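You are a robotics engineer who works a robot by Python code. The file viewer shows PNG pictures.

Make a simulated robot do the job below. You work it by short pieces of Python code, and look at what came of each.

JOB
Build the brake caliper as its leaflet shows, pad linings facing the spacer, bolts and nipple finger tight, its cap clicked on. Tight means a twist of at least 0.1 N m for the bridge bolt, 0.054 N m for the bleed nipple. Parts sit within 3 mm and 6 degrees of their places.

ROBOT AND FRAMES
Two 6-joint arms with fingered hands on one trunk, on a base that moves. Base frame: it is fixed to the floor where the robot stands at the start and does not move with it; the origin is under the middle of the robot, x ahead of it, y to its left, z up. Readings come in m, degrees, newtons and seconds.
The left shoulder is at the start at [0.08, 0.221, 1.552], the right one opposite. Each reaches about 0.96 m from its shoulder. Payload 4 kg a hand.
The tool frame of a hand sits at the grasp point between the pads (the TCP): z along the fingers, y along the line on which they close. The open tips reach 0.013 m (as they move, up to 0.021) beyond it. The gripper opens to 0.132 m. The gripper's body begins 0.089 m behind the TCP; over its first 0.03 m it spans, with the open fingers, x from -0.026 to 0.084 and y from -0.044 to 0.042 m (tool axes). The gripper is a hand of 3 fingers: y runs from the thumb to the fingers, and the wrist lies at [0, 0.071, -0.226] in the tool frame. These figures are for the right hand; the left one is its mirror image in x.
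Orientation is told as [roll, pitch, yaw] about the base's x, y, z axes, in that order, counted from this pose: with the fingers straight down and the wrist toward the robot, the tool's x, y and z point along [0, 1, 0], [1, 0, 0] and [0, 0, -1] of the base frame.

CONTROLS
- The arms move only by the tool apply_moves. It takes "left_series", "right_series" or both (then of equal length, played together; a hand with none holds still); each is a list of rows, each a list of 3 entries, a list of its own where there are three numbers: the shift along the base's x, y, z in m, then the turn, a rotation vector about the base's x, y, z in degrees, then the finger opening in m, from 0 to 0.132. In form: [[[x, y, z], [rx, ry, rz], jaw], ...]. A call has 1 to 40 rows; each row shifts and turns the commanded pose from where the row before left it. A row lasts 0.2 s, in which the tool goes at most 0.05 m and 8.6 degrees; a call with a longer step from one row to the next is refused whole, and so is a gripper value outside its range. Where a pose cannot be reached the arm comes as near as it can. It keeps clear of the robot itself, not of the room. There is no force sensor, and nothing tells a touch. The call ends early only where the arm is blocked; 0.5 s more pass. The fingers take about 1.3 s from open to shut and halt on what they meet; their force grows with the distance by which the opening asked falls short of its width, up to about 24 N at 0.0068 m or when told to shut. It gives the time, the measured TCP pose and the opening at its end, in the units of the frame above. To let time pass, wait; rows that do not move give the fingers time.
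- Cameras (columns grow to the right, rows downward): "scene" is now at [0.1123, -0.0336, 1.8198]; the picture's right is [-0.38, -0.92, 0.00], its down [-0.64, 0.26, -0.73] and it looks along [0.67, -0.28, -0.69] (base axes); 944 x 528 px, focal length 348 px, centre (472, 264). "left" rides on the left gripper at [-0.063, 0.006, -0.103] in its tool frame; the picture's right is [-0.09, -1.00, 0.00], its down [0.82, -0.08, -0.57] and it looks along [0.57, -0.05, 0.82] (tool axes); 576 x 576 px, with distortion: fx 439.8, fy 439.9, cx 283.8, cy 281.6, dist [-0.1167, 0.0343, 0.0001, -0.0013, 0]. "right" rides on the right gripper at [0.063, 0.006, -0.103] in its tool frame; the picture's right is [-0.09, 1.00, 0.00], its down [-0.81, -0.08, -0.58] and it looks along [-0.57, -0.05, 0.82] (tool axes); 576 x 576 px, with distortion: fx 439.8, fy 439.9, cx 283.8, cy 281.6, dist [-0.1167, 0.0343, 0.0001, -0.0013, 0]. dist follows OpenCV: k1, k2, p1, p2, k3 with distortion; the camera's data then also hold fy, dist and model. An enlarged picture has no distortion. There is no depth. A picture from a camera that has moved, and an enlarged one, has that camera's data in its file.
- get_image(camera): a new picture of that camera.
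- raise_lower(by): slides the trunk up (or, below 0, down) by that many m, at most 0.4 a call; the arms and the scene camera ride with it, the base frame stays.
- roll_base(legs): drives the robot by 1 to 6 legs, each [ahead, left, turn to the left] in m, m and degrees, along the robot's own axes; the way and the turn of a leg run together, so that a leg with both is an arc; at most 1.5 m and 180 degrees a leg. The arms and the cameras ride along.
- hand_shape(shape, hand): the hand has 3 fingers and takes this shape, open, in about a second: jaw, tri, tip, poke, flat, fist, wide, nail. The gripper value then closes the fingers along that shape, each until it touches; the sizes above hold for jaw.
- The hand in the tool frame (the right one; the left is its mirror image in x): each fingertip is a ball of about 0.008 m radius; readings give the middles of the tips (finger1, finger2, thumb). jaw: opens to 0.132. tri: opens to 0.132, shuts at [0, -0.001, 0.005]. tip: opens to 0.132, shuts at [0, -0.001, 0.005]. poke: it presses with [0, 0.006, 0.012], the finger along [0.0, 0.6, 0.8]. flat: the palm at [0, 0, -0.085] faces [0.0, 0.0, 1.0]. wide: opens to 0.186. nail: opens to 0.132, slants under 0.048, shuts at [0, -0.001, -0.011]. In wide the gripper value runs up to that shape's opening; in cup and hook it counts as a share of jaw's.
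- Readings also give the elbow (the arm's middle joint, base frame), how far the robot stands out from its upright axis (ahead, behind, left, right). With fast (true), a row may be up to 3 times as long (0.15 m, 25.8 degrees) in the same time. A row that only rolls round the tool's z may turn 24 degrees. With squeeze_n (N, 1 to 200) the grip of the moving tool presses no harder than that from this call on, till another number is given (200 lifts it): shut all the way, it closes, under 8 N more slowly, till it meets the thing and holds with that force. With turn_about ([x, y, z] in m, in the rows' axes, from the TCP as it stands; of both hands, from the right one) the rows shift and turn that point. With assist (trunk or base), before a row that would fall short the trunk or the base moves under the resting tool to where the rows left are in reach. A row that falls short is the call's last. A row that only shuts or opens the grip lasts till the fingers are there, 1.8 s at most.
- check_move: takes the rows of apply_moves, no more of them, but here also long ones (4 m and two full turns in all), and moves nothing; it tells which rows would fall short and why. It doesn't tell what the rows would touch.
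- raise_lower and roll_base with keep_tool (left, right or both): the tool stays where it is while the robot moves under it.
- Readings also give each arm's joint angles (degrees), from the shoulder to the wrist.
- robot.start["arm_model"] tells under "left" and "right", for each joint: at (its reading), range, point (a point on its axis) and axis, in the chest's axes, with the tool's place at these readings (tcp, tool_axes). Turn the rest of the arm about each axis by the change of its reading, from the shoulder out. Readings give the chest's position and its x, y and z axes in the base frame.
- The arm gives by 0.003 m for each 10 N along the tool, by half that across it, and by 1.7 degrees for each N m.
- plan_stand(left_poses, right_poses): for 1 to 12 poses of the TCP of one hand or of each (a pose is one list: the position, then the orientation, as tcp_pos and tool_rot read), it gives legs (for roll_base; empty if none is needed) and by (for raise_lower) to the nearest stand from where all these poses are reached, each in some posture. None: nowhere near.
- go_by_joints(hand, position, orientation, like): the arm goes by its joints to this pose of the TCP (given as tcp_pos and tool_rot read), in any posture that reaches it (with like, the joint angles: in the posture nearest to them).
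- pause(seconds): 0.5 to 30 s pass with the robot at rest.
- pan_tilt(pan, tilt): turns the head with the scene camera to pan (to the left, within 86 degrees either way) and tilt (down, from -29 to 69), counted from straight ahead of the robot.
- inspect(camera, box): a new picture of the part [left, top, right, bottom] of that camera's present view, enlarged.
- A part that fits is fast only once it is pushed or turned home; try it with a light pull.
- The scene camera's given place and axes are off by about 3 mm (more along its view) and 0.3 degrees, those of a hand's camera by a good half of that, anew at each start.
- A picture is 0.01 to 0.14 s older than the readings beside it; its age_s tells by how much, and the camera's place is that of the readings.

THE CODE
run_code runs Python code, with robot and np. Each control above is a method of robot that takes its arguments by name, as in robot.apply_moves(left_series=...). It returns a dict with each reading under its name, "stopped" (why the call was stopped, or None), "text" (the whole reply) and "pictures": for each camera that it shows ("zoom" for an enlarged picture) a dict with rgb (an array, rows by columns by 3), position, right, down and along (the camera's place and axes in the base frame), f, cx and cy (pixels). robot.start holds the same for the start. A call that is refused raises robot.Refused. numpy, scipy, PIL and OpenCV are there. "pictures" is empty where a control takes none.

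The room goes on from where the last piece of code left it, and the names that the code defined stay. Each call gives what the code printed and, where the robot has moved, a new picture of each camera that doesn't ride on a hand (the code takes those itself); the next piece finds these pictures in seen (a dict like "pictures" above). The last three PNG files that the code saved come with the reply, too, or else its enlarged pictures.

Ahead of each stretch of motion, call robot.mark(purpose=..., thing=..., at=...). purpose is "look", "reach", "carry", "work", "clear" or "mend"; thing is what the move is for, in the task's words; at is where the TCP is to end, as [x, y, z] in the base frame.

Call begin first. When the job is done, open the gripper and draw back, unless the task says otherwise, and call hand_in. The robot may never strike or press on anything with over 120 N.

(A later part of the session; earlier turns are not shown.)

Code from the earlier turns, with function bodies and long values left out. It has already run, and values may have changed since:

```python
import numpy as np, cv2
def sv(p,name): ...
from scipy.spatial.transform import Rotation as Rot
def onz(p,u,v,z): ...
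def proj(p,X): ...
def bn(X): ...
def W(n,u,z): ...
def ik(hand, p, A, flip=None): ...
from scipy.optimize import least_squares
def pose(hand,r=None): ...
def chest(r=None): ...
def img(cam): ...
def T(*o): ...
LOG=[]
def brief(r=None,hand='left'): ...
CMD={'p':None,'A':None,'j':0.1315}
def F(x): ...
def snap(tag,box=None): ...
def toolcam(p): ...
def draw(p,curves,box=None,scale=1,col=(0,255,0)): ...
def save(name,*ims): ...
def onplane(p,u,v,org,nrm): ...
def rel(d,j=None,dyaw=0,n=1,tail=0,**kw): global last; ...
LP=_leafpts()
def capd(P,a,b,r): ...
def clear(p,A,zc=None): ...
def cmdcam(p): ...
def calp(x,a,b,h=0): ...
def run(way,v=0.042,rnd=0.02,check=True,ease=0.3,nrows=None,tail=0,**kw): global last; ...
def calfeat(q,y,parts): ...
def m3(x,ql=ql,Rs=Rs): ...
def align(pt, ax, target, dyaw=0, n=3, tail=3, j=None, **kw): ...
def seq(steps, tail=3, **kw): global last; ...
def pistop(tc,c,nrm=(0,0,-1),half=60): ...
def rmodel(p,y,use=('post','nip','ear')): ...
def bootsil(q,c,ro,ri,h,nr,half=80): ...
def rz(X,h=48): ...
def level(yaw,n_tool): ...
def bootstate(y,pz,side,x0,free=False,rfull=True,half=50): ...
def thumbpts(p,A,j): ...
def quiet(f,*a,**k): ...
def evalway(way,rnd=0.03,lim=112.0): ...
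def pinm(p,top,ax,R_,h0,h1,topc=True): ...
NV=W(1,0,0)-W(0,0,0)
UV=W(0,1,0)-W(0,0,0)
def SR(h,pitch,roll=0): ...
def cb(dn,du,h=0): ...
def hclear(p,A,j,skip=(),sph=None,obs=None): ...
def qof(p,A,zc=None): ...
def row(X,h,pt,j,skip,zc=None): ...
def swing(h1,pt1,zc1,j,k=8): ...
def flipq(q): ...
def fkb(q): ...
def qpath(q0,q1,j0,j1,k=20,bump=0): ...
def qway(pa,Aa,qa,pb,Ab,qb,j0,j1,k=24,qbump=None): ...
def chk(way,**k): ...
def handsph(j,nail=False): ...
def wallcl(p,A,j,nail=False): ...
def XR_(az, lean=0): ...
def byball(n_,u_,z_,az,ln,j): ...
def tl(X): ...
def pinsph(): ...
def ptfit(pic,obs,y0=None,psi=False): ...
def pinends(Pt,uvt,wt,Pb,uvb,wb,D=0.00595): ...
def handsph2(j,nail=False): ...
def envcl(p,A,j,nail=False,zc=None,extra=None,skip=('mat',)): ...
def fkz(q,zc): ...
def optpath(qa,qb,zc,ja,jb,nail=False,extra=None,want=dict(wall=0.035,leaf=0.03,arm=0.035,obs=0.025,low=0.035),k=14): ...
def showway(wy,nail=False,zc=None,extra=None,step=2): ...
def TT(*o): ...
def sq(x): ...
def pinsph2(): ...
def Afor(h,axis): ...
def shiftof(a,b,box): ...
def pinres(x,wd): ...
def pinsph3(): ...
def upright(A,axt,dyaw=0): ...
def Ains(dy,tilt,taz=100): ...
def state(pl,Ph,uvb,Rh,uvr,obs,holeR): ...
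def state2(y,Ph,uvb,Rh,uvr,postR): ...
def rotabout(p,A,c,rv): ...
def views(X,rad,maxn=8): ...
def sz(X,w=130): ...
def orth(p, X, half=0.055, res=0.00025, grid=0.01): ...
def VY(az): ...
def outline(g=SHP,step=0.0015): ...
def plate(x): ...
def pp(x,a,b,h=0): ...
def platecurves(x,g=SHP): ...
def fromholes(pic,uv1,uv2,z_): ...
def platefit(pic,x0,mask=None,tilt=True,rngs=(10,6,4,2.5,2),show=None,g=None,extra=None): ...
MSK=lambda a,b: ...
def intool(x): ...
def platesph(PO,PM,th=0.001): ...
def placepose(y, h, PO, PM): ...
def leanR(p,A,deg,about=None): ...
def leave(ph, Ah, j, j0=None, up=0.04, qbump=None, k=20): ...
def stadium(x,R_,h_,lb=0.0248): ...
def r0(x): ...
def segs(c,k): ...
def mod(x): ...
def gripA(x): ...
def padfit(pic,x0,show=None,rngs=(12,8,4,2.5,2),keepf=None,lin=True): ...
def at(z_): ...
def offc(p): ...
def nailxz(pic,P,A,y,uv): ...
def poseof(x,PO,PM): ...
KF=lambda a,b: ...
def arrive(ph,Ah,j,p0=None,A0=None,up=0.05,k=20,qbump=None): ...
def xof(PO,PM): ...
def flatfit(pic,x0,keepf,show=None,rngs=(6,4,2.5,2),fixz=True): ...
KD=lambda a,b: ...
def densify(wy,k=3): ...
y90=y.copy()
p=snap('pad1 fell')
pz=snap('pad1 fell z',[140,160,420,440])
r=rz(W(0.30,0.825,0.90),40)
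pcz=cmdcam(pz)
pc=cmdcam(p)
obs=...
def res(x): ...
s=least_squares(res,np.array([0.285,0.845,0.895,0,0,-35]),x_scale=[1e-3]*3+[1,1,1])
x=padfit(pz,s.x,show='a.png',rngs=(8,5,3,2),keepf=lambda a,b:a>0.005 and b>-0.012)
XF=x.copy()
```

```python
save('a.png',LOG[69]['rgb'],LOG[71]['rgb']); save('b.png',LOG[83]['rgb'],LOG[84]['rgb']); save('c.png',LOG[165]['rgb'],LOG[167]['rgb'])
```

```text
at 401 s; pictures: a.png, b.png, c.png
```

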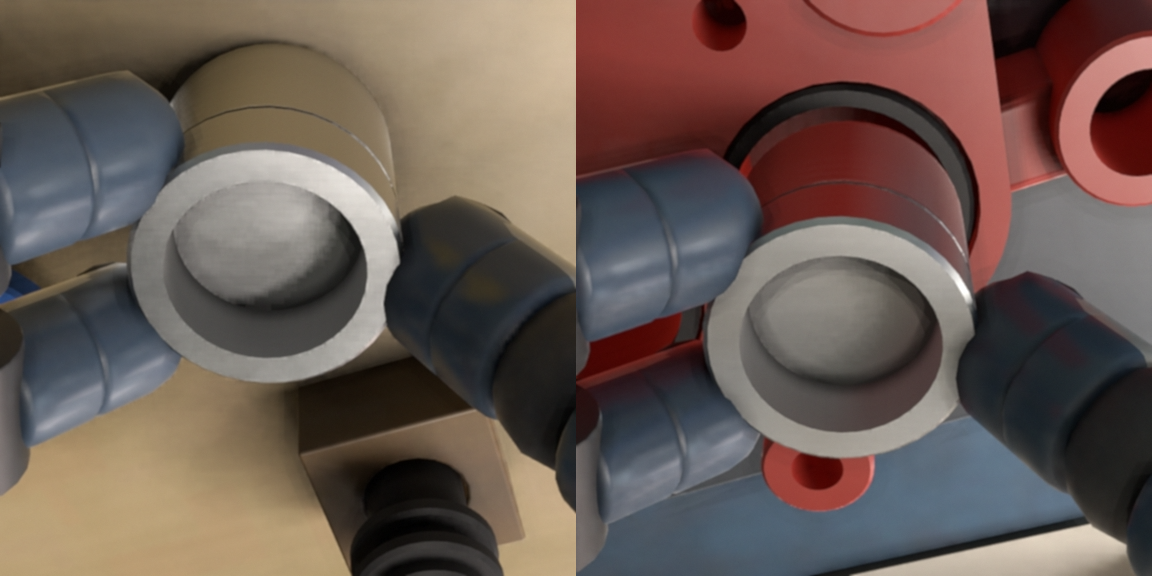

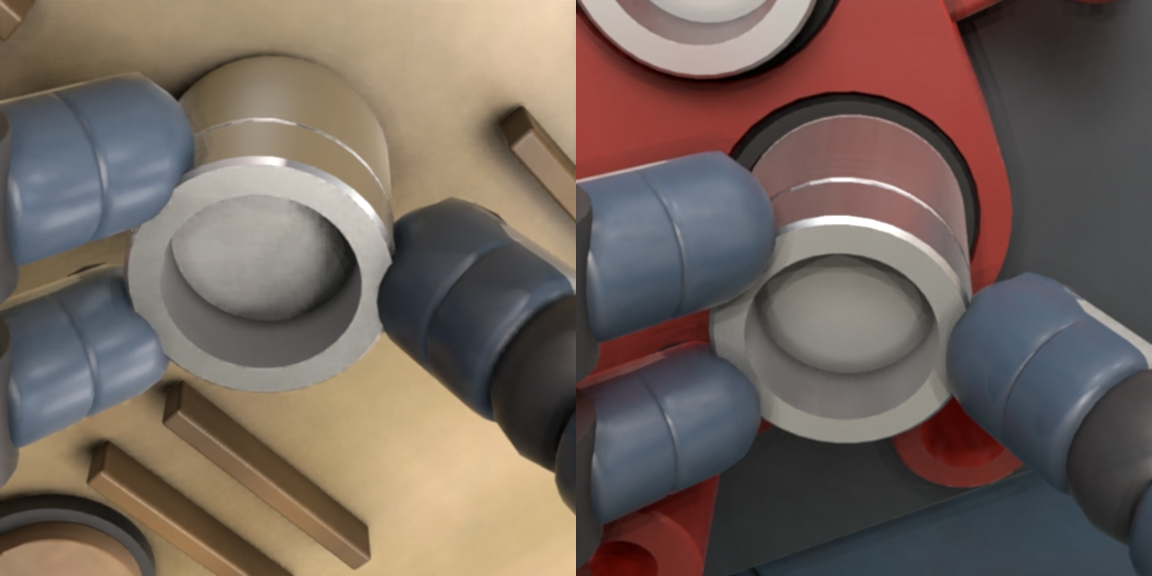

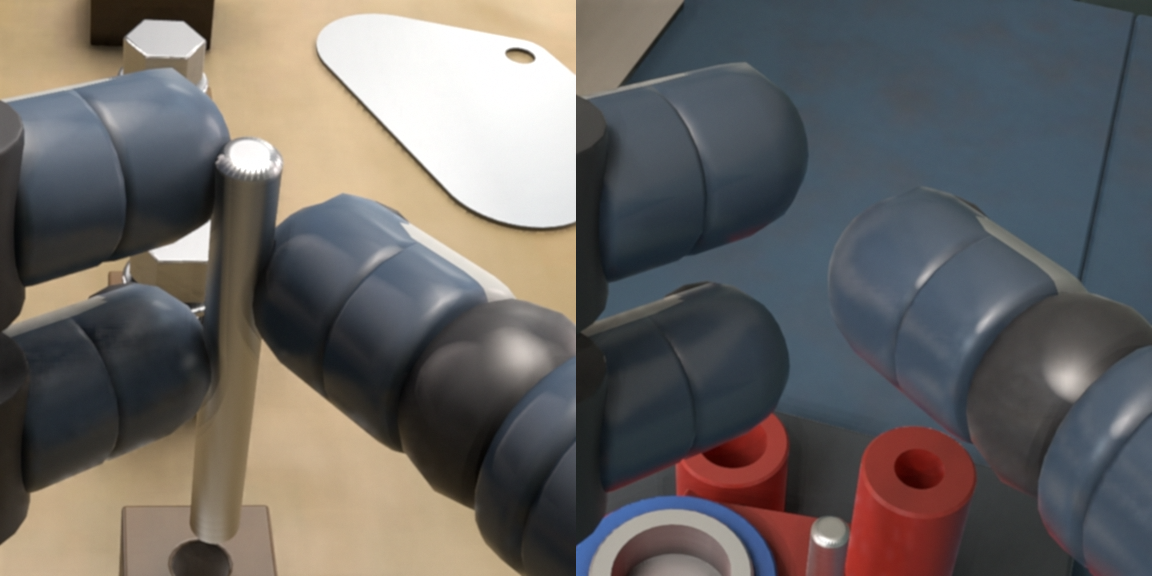

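```python
def LA(az,lean_n=0,lean_u=0):
    # vertical tool, wrist leaned toward +n by lean_n and toward +u by lean_u (deg)
    return Rot.from_rotvec(np.radians(lean_n)*UV-np.radians(lean_u)*NV).as_matrix()@VY(az)
print(bn(W(0,0,1)+LA(0,10)@[0,0,-0.2]).round(3),bn(W(0,0,1)+LA(0,0,10)@[0,0,-0.2]).round(3))
for n_,z_ in ((0.243,0.899),(0.275,0.897),(0.298,0.932)):
    best=[]
    for az in (-30,-15,0,15,30):
        for ln in (0,4,8,12,16):
            for lu in (-20,-10,0):
                for zc in (1.585,1.57):
                    c_=clear(W(n_,0.845,z_),LA(az,ln,lu),zc)
                    if c_ and c_['q6']<=111 and c_['D']<=0.718: best.append((round(float(c_['cl']),3),az,ln,lu,zc,int(c_['q6']),round(float(c_['D']),3)))
    best.sort(reverse=True); print(n_,best[:6]); print('   upright:',[b for b in best if b[3]==0][:5])
print(LP.shape,[bn(q).round(3) for q in LP[::max(1,len(LP)//6)]])
rr=rz(W(0.25,0.75,0.885),30); sv(rr,'b.png')
```

```text
[ 0.035 -0.     1.197] [0.    0.035 1.197]
0.243 [(-0.018, 0, 12, -20, 1.57, 107, 0.711), (-0.019, -15, 12, -10, 1.57, 104, 0.711), (-0.02, 15, 0, -10, 1.585, 106, 0.688), (-0.02, 0, 8, -20, 1.585, 104, 0.706), (-0.02, -15, 8, -10, 1.585, 101, 0.706), (-0.02, -15, 8, -10, 1.57, 104, 0.696)]
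   upright: [(-0.021, -30, 12, 0, 1.57, 99, 0.709), (-0.022, 0, 8, 0, 1.57, 105, 0.715), (-0.022, -15, 8, 0, 1.585, 98, 0.716), (-0.022, -15, 8, 0, 1.57, 103, 0.706), (-0.022, -30, 8, 0, 1.585, 96, 0.704)]
0.275 [(-0.009, -30, 8, -10, 1.57, 96, 0.709), (-0.01, -30, 8, -20, 1.57, 97, 0.709), (-0.011, -30, 8, 0, 1.57, 93, 0.717), (-0.013, -30, 4, -10, 1.585, 93, 0.705), (-0.013, -30, 4, -20, 1.585, 93, 0.705), (-0.014, 30, 4, -10, 1.57, 104, 0.714)]
   upright: [(-0.011, -30, 8, 0, 1.57, 93, 0.717), (-0.015, -30, 4, 0, 1.585, 91, 0.713), (-0.015, -30, 4, 0, 1.57, 95, 0.703), (-0.018, -30, 0, 0, 1.585, 91, 0.699), (-0.018, -30, 0, 0, 1.57, 95, 0.689)]
0.298 [(0.03, -30, 12, -20, 1.57, 101, 0.717), (0.025, -30, 8, -10, 1.585, 97, 0.713), (0.025, -30, 8, -20, 1.585, 98, 0.712), (0.022, -30, 8, 0, 1.57, 99, 0.711), (0.022, -30, 8, -10, 1.57, 101, 0.703), (0.021, -30, 4, -10, 1.585, 98, 0.698)]
   upright: [(0.022, -30, 8, 0, 1.57, 99, 0.711), (0.018, -30, 4, 0, 1.585, 97, 0.706), (0.018, -30, 4, 0, 1.57, 100, 0.697), (0.014, 30, 0, 0, 1.57, 109, 0.713), (0.014, -30, 0, 0, 1.585, 97, 0.692)]
(782, 3) [array([0.05 , 0.686, 0.884]), array([0.17 , 0.739, 1.093]), array([0.115, 0.836, 0.988]), array([0.193, 0.921, 1.119]), array([0.146, 1.017, 1.028]), array([0.232, 0.78 , 0.886]), array([0.167, 0.98 , 1.058])]
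at 401 s; pictures: b.png
```

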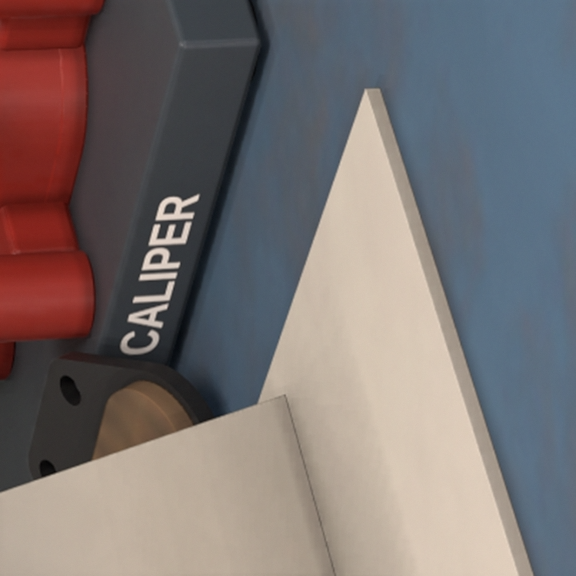

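```python
Lf=[l for l in LOG if l['tag']=='pad1 fell'][-1]; pc=cmdcam(Lf)
r=rz(W(0.30,0.825,0.90),40)
tipR=T((pc,423,352),(r,430,323)); print('rib tip',tipR)
uR=tipR[0][1]
for uv in [(0,468),(200,402)]: print('hyp R',bn(onplane(r,uv[0],uv[1],W(0,uR,0),UV)).round(4))
print('hyp L',bn(onplane(pc,478,576,W(0,uR,0),UV)).round(4))
print('foot edge',[bn(onz(pc,u_,v_,tipR[0][2])).round(4) for u_,v_ in [(75,351),(470,333)]],'corner',bn(onz(rr,366,90,tipR[0][2])).round(4),bn(onz(rr,381,89,tipR[0][2]-0.003)).round(4))
print('board foot',[bn(onz(pc,u_,v_,tipR[0][2])).round(4) for u_,v_ in [(77,524),(394,518)]])
B=np.array([bn(q) for q in LP]); 
import collections
print(collections.Counter(np.round(B[B[:,0]>0.05+ (B[:,2]-0.884)*0.7][:,1],2)))
print(B[B[:,2]>1.14][[0,-1]],B[B[:,2]>1.14][:,1].max())
def parts(p,A,zc=None):
    c,Rc=chest(); c=c.copy()
    if zc is not None: c[2]=zc
    s=ik('left',Rc.T@(p-c),Rc.T@A)
    if s is None: return None
    w=Rc@s['w']+c; f=Rc@s['f']; a=Rc@s['a']; el=Rc@s['el']+c
    return dict(fore=capd(LP,w-0.33*f,w,0.037),wr=capd(LP,w,w,0.052),hand=capd(LP,w,w+0.11*a,0.04),cam=capd(LP,p+A@[0,0,-0.13],p+A@[-0.07,0,-0.105],0.025),q6=s['q6'],D=s['D'])
for n_,z_ in ((0.243,0.899),(0.275,0.897),(0.298,0.932)):
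    for az,ln,zc in ((0,8,1.585),(0,4,1.585),(0,0,1.585),(-15,8,1.585),(-30,8,1.585),(15,0,1.585)):
        o=parts(W(n_,0.845,z_),LA(az,ln),zc); print(n_,az,ln,o and {k:round(float(v),3) for k,v in o.items()})
```

```text
rib tip (array([0.2361, 0.7667, 0.8871]), array([1.3, 1.3]))
hyp R [0.2016 0.7667 1.007 ]
hyp R [0.2171 0.7667 0.9534]
hyp L [0.2083 0.7667 0.9842]
foot edge [array([0.2558, 0.9462, 0.8871]), array([0.2449, 0.7444, 0.8871])] corner [0.2412 0.6813 0.8871] [0.2412 0.6812 0.8841]
board foot [array([0.0683, 1.0273, 0.8871]), array([0.0556, 0.7751, 0.8871])]
Counter({np.float64(0.76): 10, np.float64(0.78): 10, np.float64(0.8): 10, np.float64(0.82): 10, np.float64(0.84): 10, np.float64(0.86): 10, np.float64(0.88): 10, np.float64(0.9): 10, np.float64(0.92): 10, np.float64(0.94): 10, np.float64(0.96): 10, np.float64(0.98): 10, np.float64(1.01): 2, np.float64(1.02): 2, np.float64(1.03): 2, np.float64(1.04): 2, np.float64(1.05): 2, np.float64(1.06): 2, np.float64(1.07): 2, np.float64(1.08): 2, np.float64(1.09): 2, np.float64(1.0): 1, np.float64(1.1): 1})
[[0.196  0.678  1.145 ]
 [0.2165 1.093  1.145 ]] 1.093
0.243 0 8 None
0.243 0 4 {'fore': 0.003, 'wr': 0.075, 'hand': 0.034, 'cam': 0.035, 'q6': 102.867, 'D': 0.711}
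0.243 0 0 {'fore': -0.01, 'wr': 0.059, 'hand': 0.025, 'cam': 0.028, 'q6': 103.734, 'D': 0.698}
0.243 -15 8 {'fore': 0.011, 'wr': 0.09, 'hand': 0.043, 'cam': 0.025, 'q6': 98.765, 'D': 0.716}
0.243 -30 8 {'fore': -0.005, 'wr': 0.084, 'hand': 0.043, 'cam': 0.011, 'q6': 96.283, 'D': 0.704}
0.243 15 0 {'fore': -0.006, 'wr': 0.056, 'hand': 0.025, 'cam': 0.036, 'q6': 105.849, 'D': 0.705}
0.275 0 8 None
0.275 0 4 None
0.275 0 0 {'fore': 0.026, 'wr': 0.091, 'hand': 0.054, 'cam': 0.057, 'q6': 95.08, 'D': 0.719}
0.275 -15 8 None
0.275 -30 8 None
0.275 15 0 None
0.298 0 8 None
0.298 0 4 None
0.298 0 0 {'fore': 0.046, 'wr': 0.113, 'hand': 0.076, 'cam': 0.091, 'q6': 103.159, 'D': 0.713}
0.298 -15 8 None
0.298 -30 8 {'fore': 0.064, 'wr': 0.135, 'hand': 0.094, 'cam': 0.073, 'q6': 93.333, 'D': 0.72}
0.298 15 0 {'fore': 0.057, 'wr': 0.109, 'hand': 0.076, 'cam': 0.097, 'q6': 102.406, 'D': 0.719}
at 401 s; pictures: 1003_zoom.png
```

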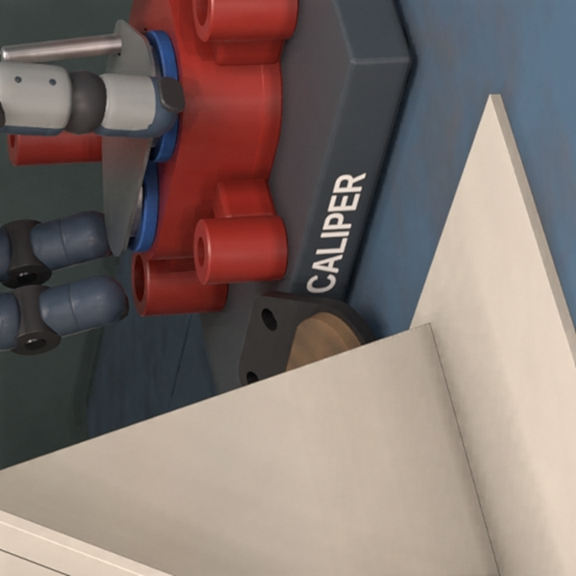

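```python
for n_,z_ in ((0.243,0.901),(0.274,0.897),(0.298,0.932)):
    best=[]
    for az in (-30,-15,0):
        for ln in (0,4,8,12,16,20,24):
            for lu in (-10,0,10):
                for zc in (1.585,1.57,1.555,1.54,1.52,1.50):
                    c_=parts(W(n_,0.845,z_),LA(az,ln,lu),zc)
                    if c_ and c_['q6']<=110 and c_['D']<=0.7185: best.append((round(float(min(c_['fore'],c_['cam'])),3),az,ln,lu,zc,int(c_['q6']),round(float(c_['D']),3)))
    best.sort(reverse=True); print(n_,best[:5]); print('   lu0:',[b for b in best if b[3]==0][:5]); print('   az0:',[b for b in best if b[1]==0][:3]); print('   az-15:',[b for b in best if b[1]==-15][:3])
am=robot.start['arm_model']['left']; print({k:(v['range'] if isinstance(v,dict) and 'range' in v else None) for k,v in am.items()} if isinstance(am,dict) else am)
```

```text
0.243 [(0.014, -30, 12, 0, 1.585, 95, 0.717), (0.013, -30, 8, 10, 1.585, 92, 0.717), (0.012, -15, 4, 10, 1.585, 96, 0.718), (0.01, -15, 8, 0, 1.585, 99, 0.715), (0.008, 0, 12, -10, 1.57, 106, 0.716)]
   lu0: [(0.014, -30, 12, 0, 1.585, 95, 0.717), (0.01, -15, 8, 0, 1.585, 99, 0.715), (0.007, 0, 8, 0, 1.57, 106, 0.714), (0.006, -30, 20, 0, 1.54, 104, 0.718), (0.003, 0, 4, 0, 1.585, 103, 0.71)]
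   az0: [(0.008, 0, 12, -10, 1.57, 106, 0.716), (0.007, 0, 8, 0, 1.57, 106, 0.714), (0.006, 0, 0, 10, 1.585, 100, 0.717)]
   az-15: [(0.012, -15, 4, 10, 1.585, 96, 0.718), (0.01, -15, 8, 0, 1.585, 99, 0.715), (0.005, -15, 12, 10, 1.54, 107, 0.717)]
0.274 [(0.02, -15, 8, -10, 1.57, 98, 0.718), (0.017, -30, 8, 0, 1.57, 94, 0.716), (0.017, -30, 4, 10, 1.57, 91, 0.716), (0.016, -15, 0, 10, 1.57, 95, 0.717), (0.013, -15, 4, 0, 1.57, 98, 0.714)]
   lu0: [(0.017, -30, 8, 0, 1.57, 94, 0.716), (0.013, -15, 4, 0, 1.57, 98, 0.714), (0.012, -30, 4, 0, 1.585, 91, 0.712), (0.01, 0, 4, 0, 1.555, 105, 0.714), (0.009, -15, 0, 0, 1.585, 95, 0.71)]
   az0: [(0.011, 0, 8, -10, 1.555, 105, 0.715), (0.01, 0, 4, 0, 1.555, 105, 0.714), (0.006, 0, 4, -10, 1.57, 103, 0.71)]
   az-15: [(0.02, -15, 8, -10, 1.57, 98, 0.718), (0.016, -15, 0, 10, 1.57, 95, 0.717), (0.013, -15, 4, 0, 1.57, 98, 0.714)]
0.298 [(0.056, -15, 4, 0, 1.585, 98, 0.718), (0.054, 0, 4, 0, 1.57, 104, 0.718), (0.048, -30, 12, -10, 1.57, 99, 0.718), (0.047, -30, 12, 0, 1.555, 101, 0.717), (0.047, -30, 8, 10, 1.555, 99, 0.717)]
   lu0: [(0.056, -15, 4, 0, 1.585, 98, 0.718), (0.054, 0, 4, 0, 1.57, 104, 0.718), (0.047, -30, 12, 0, 1.555, 101, 0.717), (0.046, 0, 0, 0, 1.585, 103, 0.713), (0.042, -15, 8, 0, 1.555, 106, 0.715)]
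   az0: [(0.054, 0, 4, 0, 1.57, 104, 0.718), (0.046, 0, 4, -10, 1.585, 103, 0.714), (0.046, 0, 0, 0, 1.585, 103, 0.713)]
   az-15: [(0.056, -15, 4, 0, 1.585, 98, 0.718), (0.046, -15, 4, 10, 1.555, 103, 0.717), (0.042, -15, 8, 0, 1.555, 106, 0.715)]
{'at': None, 'range': None, 'point': None, 'axis': None, 'slides': None, 'tcp': None, 'tool_axes': None}
at 401 s; pictures: none, as the robot has not moved
```

```python
robot.mark(purpose='mend',thing='first brake pad',at=F(W(0.274,0.845,0.897)))
pU=W(0.328,0.83,0.976); print(parts(pU,VY(78)))
run([(CMD['p']+[0,0,0.014],VY(78),0.083),(pU,VY(78),0.083)],rnd=0.008,nrows=4)
last=robot.hand_shape(shape='poke',hand='left'); brief(); print(last['text'][-900:])
p=snap('poke'); sv(p,'a.png'); r=rz(pU+[0,0,0.03],60); sv(r,'b.png')
```

```text
{'fore': np.float64(0.0524691864140076), 'wr': np.float64(0.0949143635789503), 'hand': np.float64(0.08688295195545293), 'cam': np.float64(0.10531280176504099), 'q6': np.float64(109.33142172789834), 'D': np.float64(0.6958570426729564)}
t 402.1 stopped None | tcp [0.3286 0.8291 0.9768] rot [0.1, 0.0, 37.4] open 0.0832 tips [[-0.012, 0.0492, 0.005], [0.0117, 0.0486, 0.0047], [-0.0002, -0.0503, 0.0047]] q [98.1, 37.1, 0.0, 41.4, 25.8, -109.3, 41.7] chest z 1.5856 {}
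   err mm (n,u,z) [ 0.6 -0.9  0.8] rows 4
t 403.7 stopped None | tcp [0.3287 0.8294 0.9769] rot [0.1, 0.0, 37.4] open 0.0003 tips [[-0.0119, 0.0146, -0.0188], [0.0119, 0.0128, -0.0205], [-0.0008, 0.0259, -0.011]] q [98.1, 37.2, 0.0, 41.4, 25.8, -109.3, 41.7] chest z 1.5856 {}
1.1805, 0.031, 0.9769]
left_tool_rot: [0.1, 0.0, 37.4]
left_opening: 0.0003
left_shape: poke
left_fingertips: [[-0.0119, 0.0146, -0.0188], [0.0119, 0.0128, -0.0205], [-0.0008, 0.0259, -0.011]]
left_joint angles: [98.1, 37.2, 0.0, 41.4, 25.8, -109.3, 41.7]
left_elbow: [0.907, 0.087, 1.3069]
right_tcp_pos: [0.3807, -0.1235, 1.1029]
right_tool_rot: [45.7, 66.5, -168.8]
right_opening: 0.1318
right_shape: jaw
right_fingertips: [[0.0128, 0.0743, 0.005], [-0.0113, 0.074, 0.0052], [-0.0003, -0.0761, 0.0036]]
right_joint angles: [1.7, -26.6, 0.0, 100.3, 115.0, -84.7, 52.1]
right_elbow: [0.2455, 0.3098, 1.2319]
trunk travel left (down, up): [-0.838, 0.002]
robot x, y, heading: [0.4516, 0.2175, -100.5]
stands out: [0.384, 0.29, 0.86, 0.292]
chest position: [0.4529, 0.2178, 1.5856]
chest axes: [[-0.1838, -0.983, -0.0002], [0.983, -0.1838, -0.0017], [0.0016, -0.0005, 1.0]]
head pan, tilt: [0.0, 66.1]
at 404 s; pictures: scene, a.png, b.png
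```

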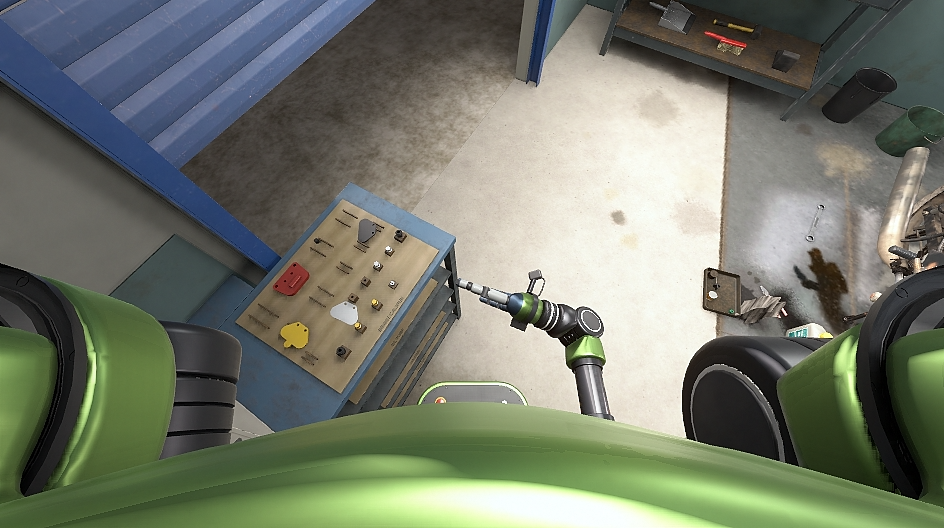

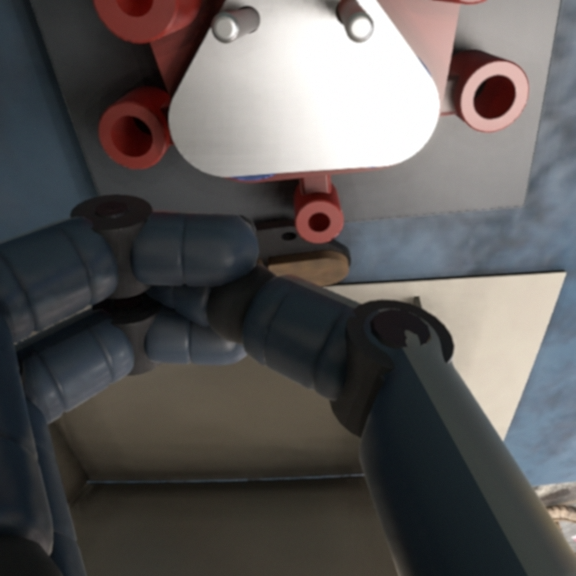

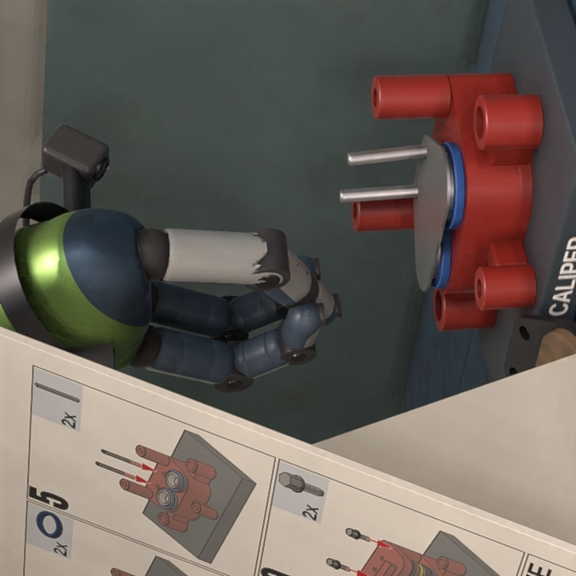

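```python
last=robot.pause(seconds=0.5); brief(); print(last['text'][:300])
p=snap('poke'); sv(p,'a.png')
```

```text
t 404.2 stopped None | tcp [0.3286 0.8294 0.9768] rot [0.1, 0.0, 37.4] open 0.0003 tips [[-0.0115, 0.015, -0.0213], [0.0113, 0.0134, -0.0239], [-0.0001, 0.027, -0.015]] q [98.1, 37.2, 0.0, 41.3, 25.8, -109.3, 41.7] chest z 1.5856 {}
time: 404.2
left_tcp_pos: [1.1804, 0.031, 0.9768]
left_tool_rot: [0.1, 0.0, 37.4]
left_opening: 0.0003
left_shape: poke
left_fingertips: [[-0.0115, 0.015, -0.0213], [0.0113, 0.0134, -0.0239], [-0.0001, 0.027, -0.015]]
left_joint angles: [98.1, 37.2, 0.0, 41.3, 25.8, -109.3, 41.7]
left_elbow: [0.907,
at 404 s; pictures: scene, a.png
```

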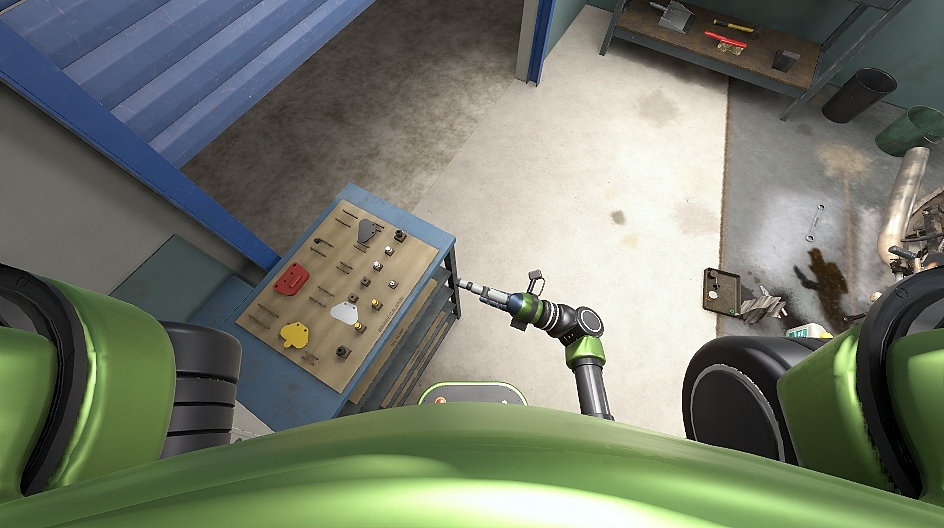

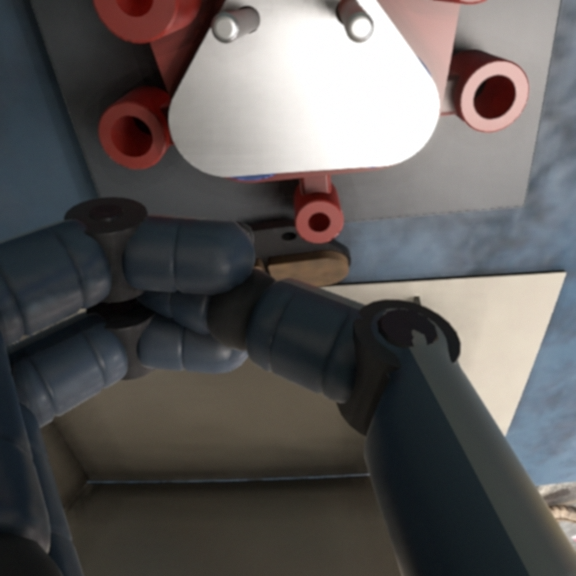

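```python
rel([0,0,0],j=0.132,squeeze_n=200)
p=snap('poke2'); sv(p,'a.png'); r=rz(pU+[0,0,0.03],60); sv(r,'b.png')
```

```text
t 404.5 stopped None | tcp [0.3287 0.8294 0.9768] rot [0.1, 0.0, 37.4] open 0.0003 tips [[-0.0115, 0.015, -0.0213], [0.0113, 0.0134, -0.0239], [-0.0001, 0.027, -0.015]] q [98.1, 37.2, 0.0, 41.3, 25.8, -109.3, 41.7] chest z 1.5856 {}
   err mm [ 0.7 -0.6  0.8]
at 405 s; pictures: scene, a.png, b.png
```

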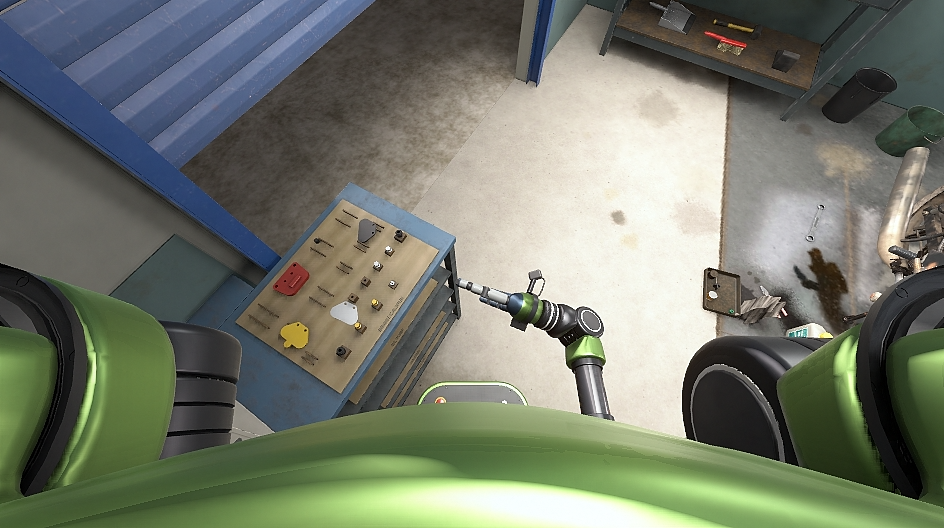

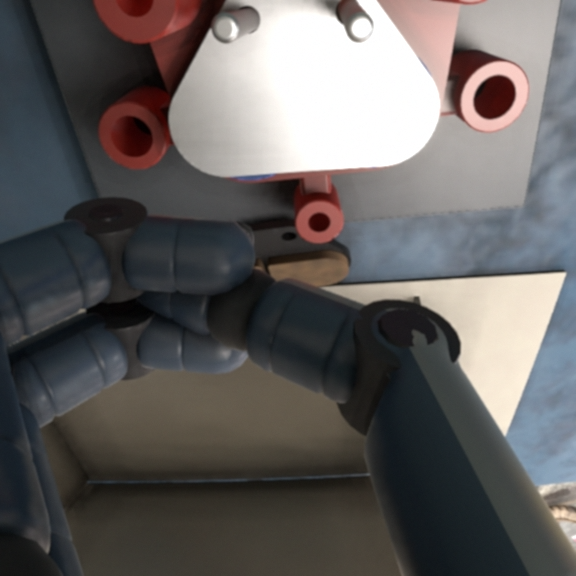

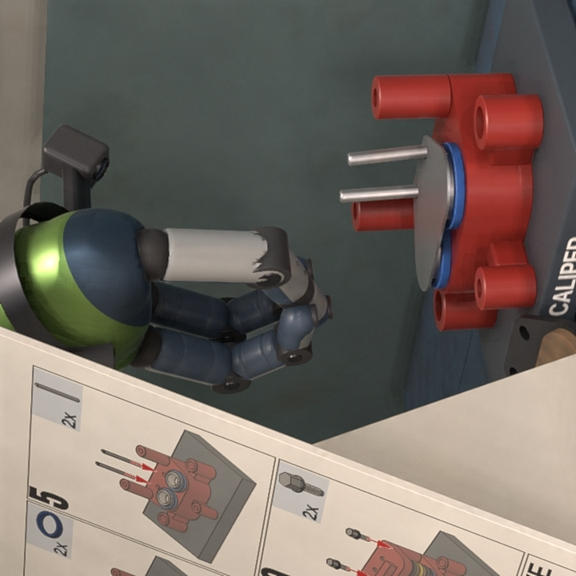

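```python
for n_ in (0.242,0.272):
  for az in (-90,-70,-50):
    row=[]
    for ln in (10,15,20,25):
        A_=LA(az,ln); ball=W(n_,0.845,0.896); p_=ball-A_@[-0.012,0.018,0.003]
        for zc in (1.585,):
            o=parts(p_,A_,zc); row.append(o and (ln,round(float(o['fore']),3),round(float(o['cam']),3),round(float(o['hand']),3),int(o['q6']),round(float(o['D']),3)))
    print(n_,az,row)
```

```text
0.242 -90 [(10, -0.034, -0.006, 0.055, 66, 0.668), (15, -0.026, 0.004, 0.068, 68, 0.683), (20, -0.015, 0.015, 0.077, 69, 0.7), (25, 0.008, 0.025, 0.085, 68, 0.717)]
0.242 -70 [(10, -0.025, -0.009, 0.052, 76, 0.683), (15, -0.014, 0.002, 0.062, 78, 0.7), (20, 0.008, 0.013, 0.071, 77, 0.717), None]
0.242 -50 [(10, -0.014, -0.005, 0.045, 86, 0.698), (15, 0.005, 0.006, 0.056, 86, 0.715), None, None]
0.272 -90 [(10, -0.018, 0.022, 0.085, 64, 0.687), (15, -0.004, 0.033, 0.095, 66, 0.703), (20, 0.025, 0.043, 0.105, 64, 0.72), None]
0.272 -70 [(10, -0.004, 0.02, 0.08, 75, 0.702), (15, 0.023, 0.031, 0.09, 73, 0.719), None, None]
0.272 -50 [(10, 0.019, 0.024, 0.073, 82, 0.717), None, None, None]
at 405 s; pictures: none, as the robot has not moved
```

```python
BF=np.array([0.012,0.010,0.003])   # back finger's ball in the tool frame
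def pushpose(n_,z_,ln,az=-95,D=0.7172,u_=0.845):
    lo,hi=-15,30
    for _ in range(14):
        lu=(lo+hi)/2; A_=LA(az,ln,lu); p_=W(n_,u_,z_)-A_@BF; o=parts(p_,A_)
        if o is None or o['D']>D: hi=lu
        else: lo=lu
    A_=LA(az,ln,lo); return W(n_,u_,z_)-A_@BF,A_,lo
for n_,z_,lns in ((0.240,0.93,(24,28,32)),(0.240,0.898,(20,22,24,26)),(0.256,0.896,(18,20,22)),(0.274,0.895,(12,14,16,18))):
    for ln in lns:
        p_,A_,lu=pushpose(n_,z_,ln); o=parts(p_,A_)
        print(n_,z_,ln,'lu %.1f'%lu,{k:round(float(v),3) for k,v in o.items()},'thumb/front z',[round(float((p_+A_@t)[2]),4) for t in ([0,-0.011,0.002],[-0.012,0.010,0.003])])
```

```text
0.24 0.93 24 lu 30.0 {'fore': 0.024, 'wr': 0.06, 'hand': 0.065, 'cam': 0.005, 'q6': 73.085, 'D': 0.717} thumb/front z [0.9241, 0.9383]
0.24 0.93 28 lu 24.8 {'fore': 0.03, 'wr': 0.076, 'hand': 0.075, 'cam': 0.018, 'q6': 74.133, 'D': 0.717} thumb/front z [0.9265, 0.94]
0.24 0.93 32 lu 18.5 {'fore': 0.034, 'wr': 0.093, 'hand': 0.086, 'cam': 0.029, 'q6': 75.293, 'D': 0.717} thumb/front z [0.9294, 0.9418]
0.24 0.898 20 lu 26.8 {'fore': 0.0, 'wr': 0.048, 'hand': 0.048, 'cam': -0.012, 'q6': 66.117, 'D': 0.717} thumb/front z [0.8925, 0.905]
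0.24 0.898 22 lu 24.3 {'fore': 0.004, 'wr': 0.056, 'hand': 0.054, 'cam': -0.005, 'q6': 66.767, 'D': 0.717} thumb/front z [0.8937, 0.9058]
0.24 0.898 24 lu 21.5 {'fore': 0.007, 'wr': 0.065, 'hand': 0.059, 'cam': -0.001, 'q6': 67.457, 'D': 0.717} thumb/front z [0.895, 0.9067]
0.24 0.898 26 lu 18.4 {'fore': 0.01, 'wr': 0.073, 'hand': 0.064, 'cam': 0.004, 'q6': 68.196, 'D': 0.717} thumb/front z [0.8965, 0.9077]
0.256 0.896 18 lu 24.8 {'fore': 0.005, 'wr': 0.056, 'hand': 0.06, 'cam': 0.001, 'q6': 64.159, 'D': 0.717} thumb/front z [0.8908, 0.9023]
0.256 0.896 20 lu 22.2 {'fore': 0.009, 'wr': 0.064, 'hand': 0.066, 'cam': 0.005, 'q6': 64.881, 'D': 0.717} thumb/front z [0.8921, 0.9032]
0.256 0.896 22 lu 19.3 {'fore': 0.012, 'wr': 0.073, 'hand': 0.071, 'cam': 0.009, 'q6': 65.651, 'D': 0.717} thumb/front z [0.8935, 0.9041]
0.274 0.895 12 lu 27.1 {'fore': 0.003, 'wr': 0.049, 'hand': 0.061, 'cam': 0.0, 'q6': 60.696, 'D': 0.717} thumb/front z [0.888, 0.8988]
0.274 0.895 14 lu 24.8 {'fore': 0.008, 'wr': 0.057, 'hand': 0.068, 'cam': 0.007, 'q6': 61.433, 'D': 0.717} thumb/front z [0.8891, 0.8997]
0.274 0.895 16 lu 22.3 {'fore': 0.012, 'wr': 0.066, 'hand': 0.074, 'cam': 0.011, 'q6': 62.204, 'D': 0.717} thumb/front z [0.8904, 0.9006]
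0.274 0.895 18 lu 19.6 {'fore': 0.015, 'wr': 0.074, 'hand': 0.079, 'cam': 0.017, 'q6': 63.018, 'D': 0.717} thumb/front z [0.8917, 0.9016]
at 405 s; pictures: none, as the robot has not moved
```

```python
BF=np.array([-0.012,0.010,0.003])
CAMBOX=np.array([[x_,y_,z_] for x_,z_ in [(-0.073,-0.096),(-0.080,-0.105),(-0.086,-0.114),(-0.053,-0.110)] for y_ in np.linspace(-0.014,0.026,5)])
def campins(p_,A_):
    B=np.array([bn(p_+A_@q) for q in CAMBOX]); d=[]
    for dn,du,h,R_ in ((0.0289,0.0139,0.044,0.003),(0.0289,-0.0139,0.044,0.003),(0.0388,0.0378,0.033,0.0095),(0.0388,-0.0378,0.033,0.0095)):
        c_=bn(calp(y90,dn,du,h)); d.append(np.min(np.hypot(np.maximum(np.hypot(B[:,0]-c_[0],B[:,1]-c_[1])-R_,0),np.maximum(B[:,2]-c_[2],0))))
    return min(d)
for n_,z_,lns in ((0.240,0.93,(20,24,28)),(0.240,0.898,(16,20,24)),(0.256,0.896,(16,20)),(0.274,0.895,(10,13,16))):
    for ln in lns:
        p_,A_,lu=pushpose(n_,z_,ln,az=97); o=parts(p_,A_)
        print(n_,z_,ln,'lu %.1f'%lu,o and {k:round(float(v),3) for k,v in o.items()},'cam-pins %.3f'%campins(p_,A_),'thumb/front z',[round(float((p_+A_@t)[2]),4) for t in ([0,-0.011,0.002],[0.012,0.010,0.003])])
```

```text
0.24 0.93 20 lu 6.4 {'fore': 0.013, 'wr': 0.038, 'hand': 0.049, 'cam': 0.078, 'q6': 105.452, 'D': 0.717} cam-pins 0.047 thumb/front z [0.9366, 0.9385]
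0.24 0.93 24 lu 2.0 {'fore': 0.021, 'wr': 0.055, 'hand': 0.063, 'cam': 0.085, 'q6': 104.168, 'D': 0.717} cam-pins 0.036 thumb/front z [0.9355, 0.9398]
0.24 0.93 28 lu -3.3 {'fore': 0.028, 'wr': 0.072, 'hand': 0.078, 'cam': 0.091, 'q6': 102.597, 'D': 0.717} cam-pins 0.026 thumb/front z [0.934, 0.941]
0.24 0.898 16 lu 3.1 {'fore': -0.011, 'wr': 0.028, 'hand': 0.04, 'cam': 0.058, 'q6': 98.716, 'D': 0.717} cam-pins 0.035 thumb/front z [0.9027, 0.9047]
0.24 0.898 20 lu -1.2 {'fore': -0.002, 'wr': 0.044, 'hand': 0.056, 'cam': 0.066, 'q6': 97.309, 'D': 0.717} cam-pins 0.027 thumb/front z [0.9017, 0.9061]
0.24 0.898 24 lu -6.6 {'fore': 0.006, 'wr': 0.061, 'hand': 0.065, 'cam': 0.072, 'q6': 95.537, 'D': 0.717} cam-pins 0.023 thumb/front z [0.9002, 0.9073]
0.256 0.896 16 lu -0.9 {'fore': -0.001, 'wr': 0.044, 'hand': 0.056, 'cam': 0.073, 'q6': 95.344, 'D': 0.717} cam-pins 0.020 thumb/front z [0.8992, 0.9025]
0.256 0.896 20 lu -5.9 {'fore': 0.008, 'wr': 0.061, 'hand': 0.072, 'cam': 0.079, 'q6': 93.683, 'D': 0.717} cam-pins 0.012 thumb/front z [0.8979, 0.9038]
0.274 0.895 10 lu 1.0 {'fore': -0.003, 'wr': 0.038, 'hand': 0.05, 'cam': 0.077, 'q6': 93.753, 'D': 0.717} cam-pins 0.020 thumb/front z [0.898, 0.8992]
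0.274 0.895 13 lu -2.1 {'fore': 0.004, 'wr': 0.05, 'hand': 0.062, 'cam': 0.083, 'q6': 92.737, 'D': 0.717} cam-pins 0.015 thumb/front z [0.8973, 0.9003]
0.274 0.895 16 lu -5.7 {'fore': 0.01, 'wr': 0.063, 'hand': 0.075, 'cam': 0.088, 'q6': 91.521, 'D': 0.717} cam-pins 0.009 thumb/front z [0.8964, 0.9013]
at 405 s; pictures: none, as the robot has not moved
```

```python
def armov(name,half=110):
    c,Rc=chest(); p_,A_=CMD['p'],CMD['A']; s=ik('left',Rc.T@(p_-c),Rc.T@A_)
    w=Rc@s['w']+c; f=Rc@s['f']
    pts=w-np.outer(np.linspace(0,0.33,34),f); dd=[np.min(np.linalg.norm(LP-q,axis=1)) for q in pts]; k=int(np.argmin(dd))
    r=rz(pts[k],half); side=np.cross(f,w-r['position']); side/=np.linalg.norm(side)
    top=np.array([W(0.196+(0.2165-0.196)*t,0.678+(1.093-0.678)*t,1.145) for t in np.linspace(0,1,40)])
    save(name,draw(r,[pts+0.037*side,pts-0.037*side,pts[k:k+1],top])); print('nearest at',k*0.01,'from wrist, axis distance',round(dd[k],4))
armov('a.png')
```

```text
nearest at 0.15 from wrist, axis distance 0.0888
at 405 s; pictures: a.png
```

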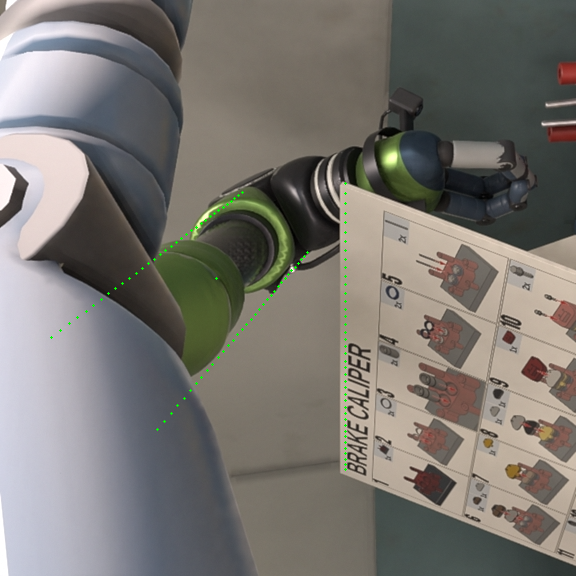

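```python
LP3=LP+np.array([0,0,0.003])*(LP[:,2:3]>1.13)
def parts(p,A,zc=None,sh=(0,0)):
    c,Rc=chest(); c=c+sh[0]*NV+sh[1]*UV
    if zc is not None: c[2]=zc
    s=ik('left',Rc.T@(p-c),Rc.T@A)
    if s is None: return None
    w=Rc@s['w']+c; f=Rc@s['f']; a=Rc@s['a']
    return dict(fore=capd(LP3,w-0.33*f,w,0.040),wr=capd(LP3,w,w,0.052),hand=capd(LP3,w,w+0.11*a,0.04),q6=s['q6'],D=s['D'])
for az,BF in ((-95,np.array([0.012,0.010,0.003])),):
  for n_,z_,lns in ((0.240,0.898,(16,20,24)),(0.274,0.895,(12,15))):
    for sh in ((0,-0.05),(0,-0.1),(0,-0.15),(0,-0.2),(-0.04,0),(-0.04,-0.05)):
        best=[]
        for ln in lns:
            for lu in (-20,-15,-10,-5,0,5,10):
                for zc in (1.585,1.57,1.55,1.53,1.5):
                    A_=LA(az,ln,lu); o=parts(W(n_,0.845,z_)-A_@BF,A_,zc,sh)
                    if o and o['D']<=0.718 and o['q6']<111: best.append((round(float(min(o['fore'],o['wr'],o['hand'])),3),ln,lu,zc,round(float(o['D']),3)))
        best.sort(reverse=True); print(az,n_,sh,best[:3])
```

```text
-95 0.24 (0, -0.05) [(0.003, 24, 10, 1.585, 0.717), (-0.005, 24, -20, 1.5, 0.637), (-0.009, 24, 5, 1.585, 0.709)]
-95 0.24 (0, -0.1) [(0.005, 24, -20, 1.5, 0.655), (0.001, 24, -20, 1.53, 0.675), (0.0, 20, -20, 1.5, 0.643)]
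-95 0.24 (0, -0.15) [(0.012, 24, -20, 1.5, 0.677), (0.008, 24, -20, 1.53, 0.696), (0.007, 20, -20, 1.5, 0.665)]
-95 0.24 (0, -0.2) [(0.017, 24, -20, 1.5, 0.702), (0.012, 20, -20, 1.5, 0.691), (0.007, 20, -20, 1.53, 0.709)]
-95 0.24 (-0.04, 0) [(-0.007, 24, 5, 1.585, 0.715), (-0.012, 24, 10, 1.57, 0.712), (-0.015, 20, 10, 1.585, 0.708)]
-95 0.24 (-0.04, -0.05) [(-0.009, 16, 10, 1.585, 0.717), (-0.012, 24, -20, 1.5, 0.664), (-0.012, 20, 0, 1.585, 0.715)]
-95 0.274 (0, -0.05) [(0.0, 15, 10, 1.585, 0.712), (-0.005, 15, -20, 1.5, 0.633), (-0.008, 12, -20, 1.5, 0.625)]
-95 0.274 (0, -0.1) [(0.005, 15, -20, 1.5, 0.652), (0.001, 15, -20, 1.53, 0.672), (0.001, 12, -20, 1.5, 0.644)]
-95 0.274 (0, -0.15) [(0.012, 15, -20, 1.5, 0.674), (0.009, 12, -20, 1.5, 0.666), (0.008, 15, -20, 1.53, 0.693)]
-95 0.274 (0, -0.2) [(0.018, 15, -20, 1.5, 0.699), (0.013, 12, -20, 1.5, 0.691), (0.011, 15, -20, 1.53, 0.717)]
-95 0.274 (-0.04, 0) [(0.001, 15, 10, 1.585, 0.716), (-0.008, 15, 5, 1.585, 0.71), (-0.012, 15, 10, 1.57, 0.707)]
-95 0.274 (-0.04, -0.05) [(-0.004, 15, 10, 1.55, 0.716), (-0.009, 15, 0, 1.57, 0.714), (-0.009, 12, 0, 1.585, 0.715)]
at 405 s; pictures: none, as the robot has not moved
```

```python
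def capyz(pic,uv,x=-0.0205):
    q=toolcam(pic); return onplane(q,uv[0],uv[1],np.array([x,0,0.]),np.array([1.,0,0])).round(4)
G=lambda tag:[l for l in LOG if l['tag']==tag][-1]
for tag,uv in (('pad1 after slip',(165,188)),('pad1 lifted3',(125,188)),('pad1 lifted5',(80,187)),('pad1 hover4',(60,186)),('pad1 fell',(35,187)),('pad1 long hov',(9,186))):
    L=G(tag); print(tag,L['tips'][0],capyz(L,uv))
save('a.png',LOG[65]['rgb'],G('pad1 long hov')['rgb'])
ps=img('scene'); pr_,Ar_=pose('right'); s_=sz(pr_+Ar_@[0,0,-0.04],120); sv(s_,'b.png')
```

```text
pad1 after slip [-0.012   0.0191  0.0052] [-0.0205  0.0277 -0.0139]
pad1 lifted3 [-0.0121  0.0203  0.0031] [-0.0205  0.036  -0.0154]
pad1 lifted5 [-0.0121  0.0316  0.0051] [-0.0205  0.0454 -0.0165]
pad1 hover4 [-0.012   0.0382  0.0044] [-0.0205  0.0497 -0.0167]
pad1 fell [-0.012   0.0475  0.0053] [-0.0205  0.0546 -0.018 ]
pad1 long hov [-0.0128  0.0546  0.0053] [-0.0205  0.0602 -0.0183]
at 405 s; pictures: a.png, b.png
```

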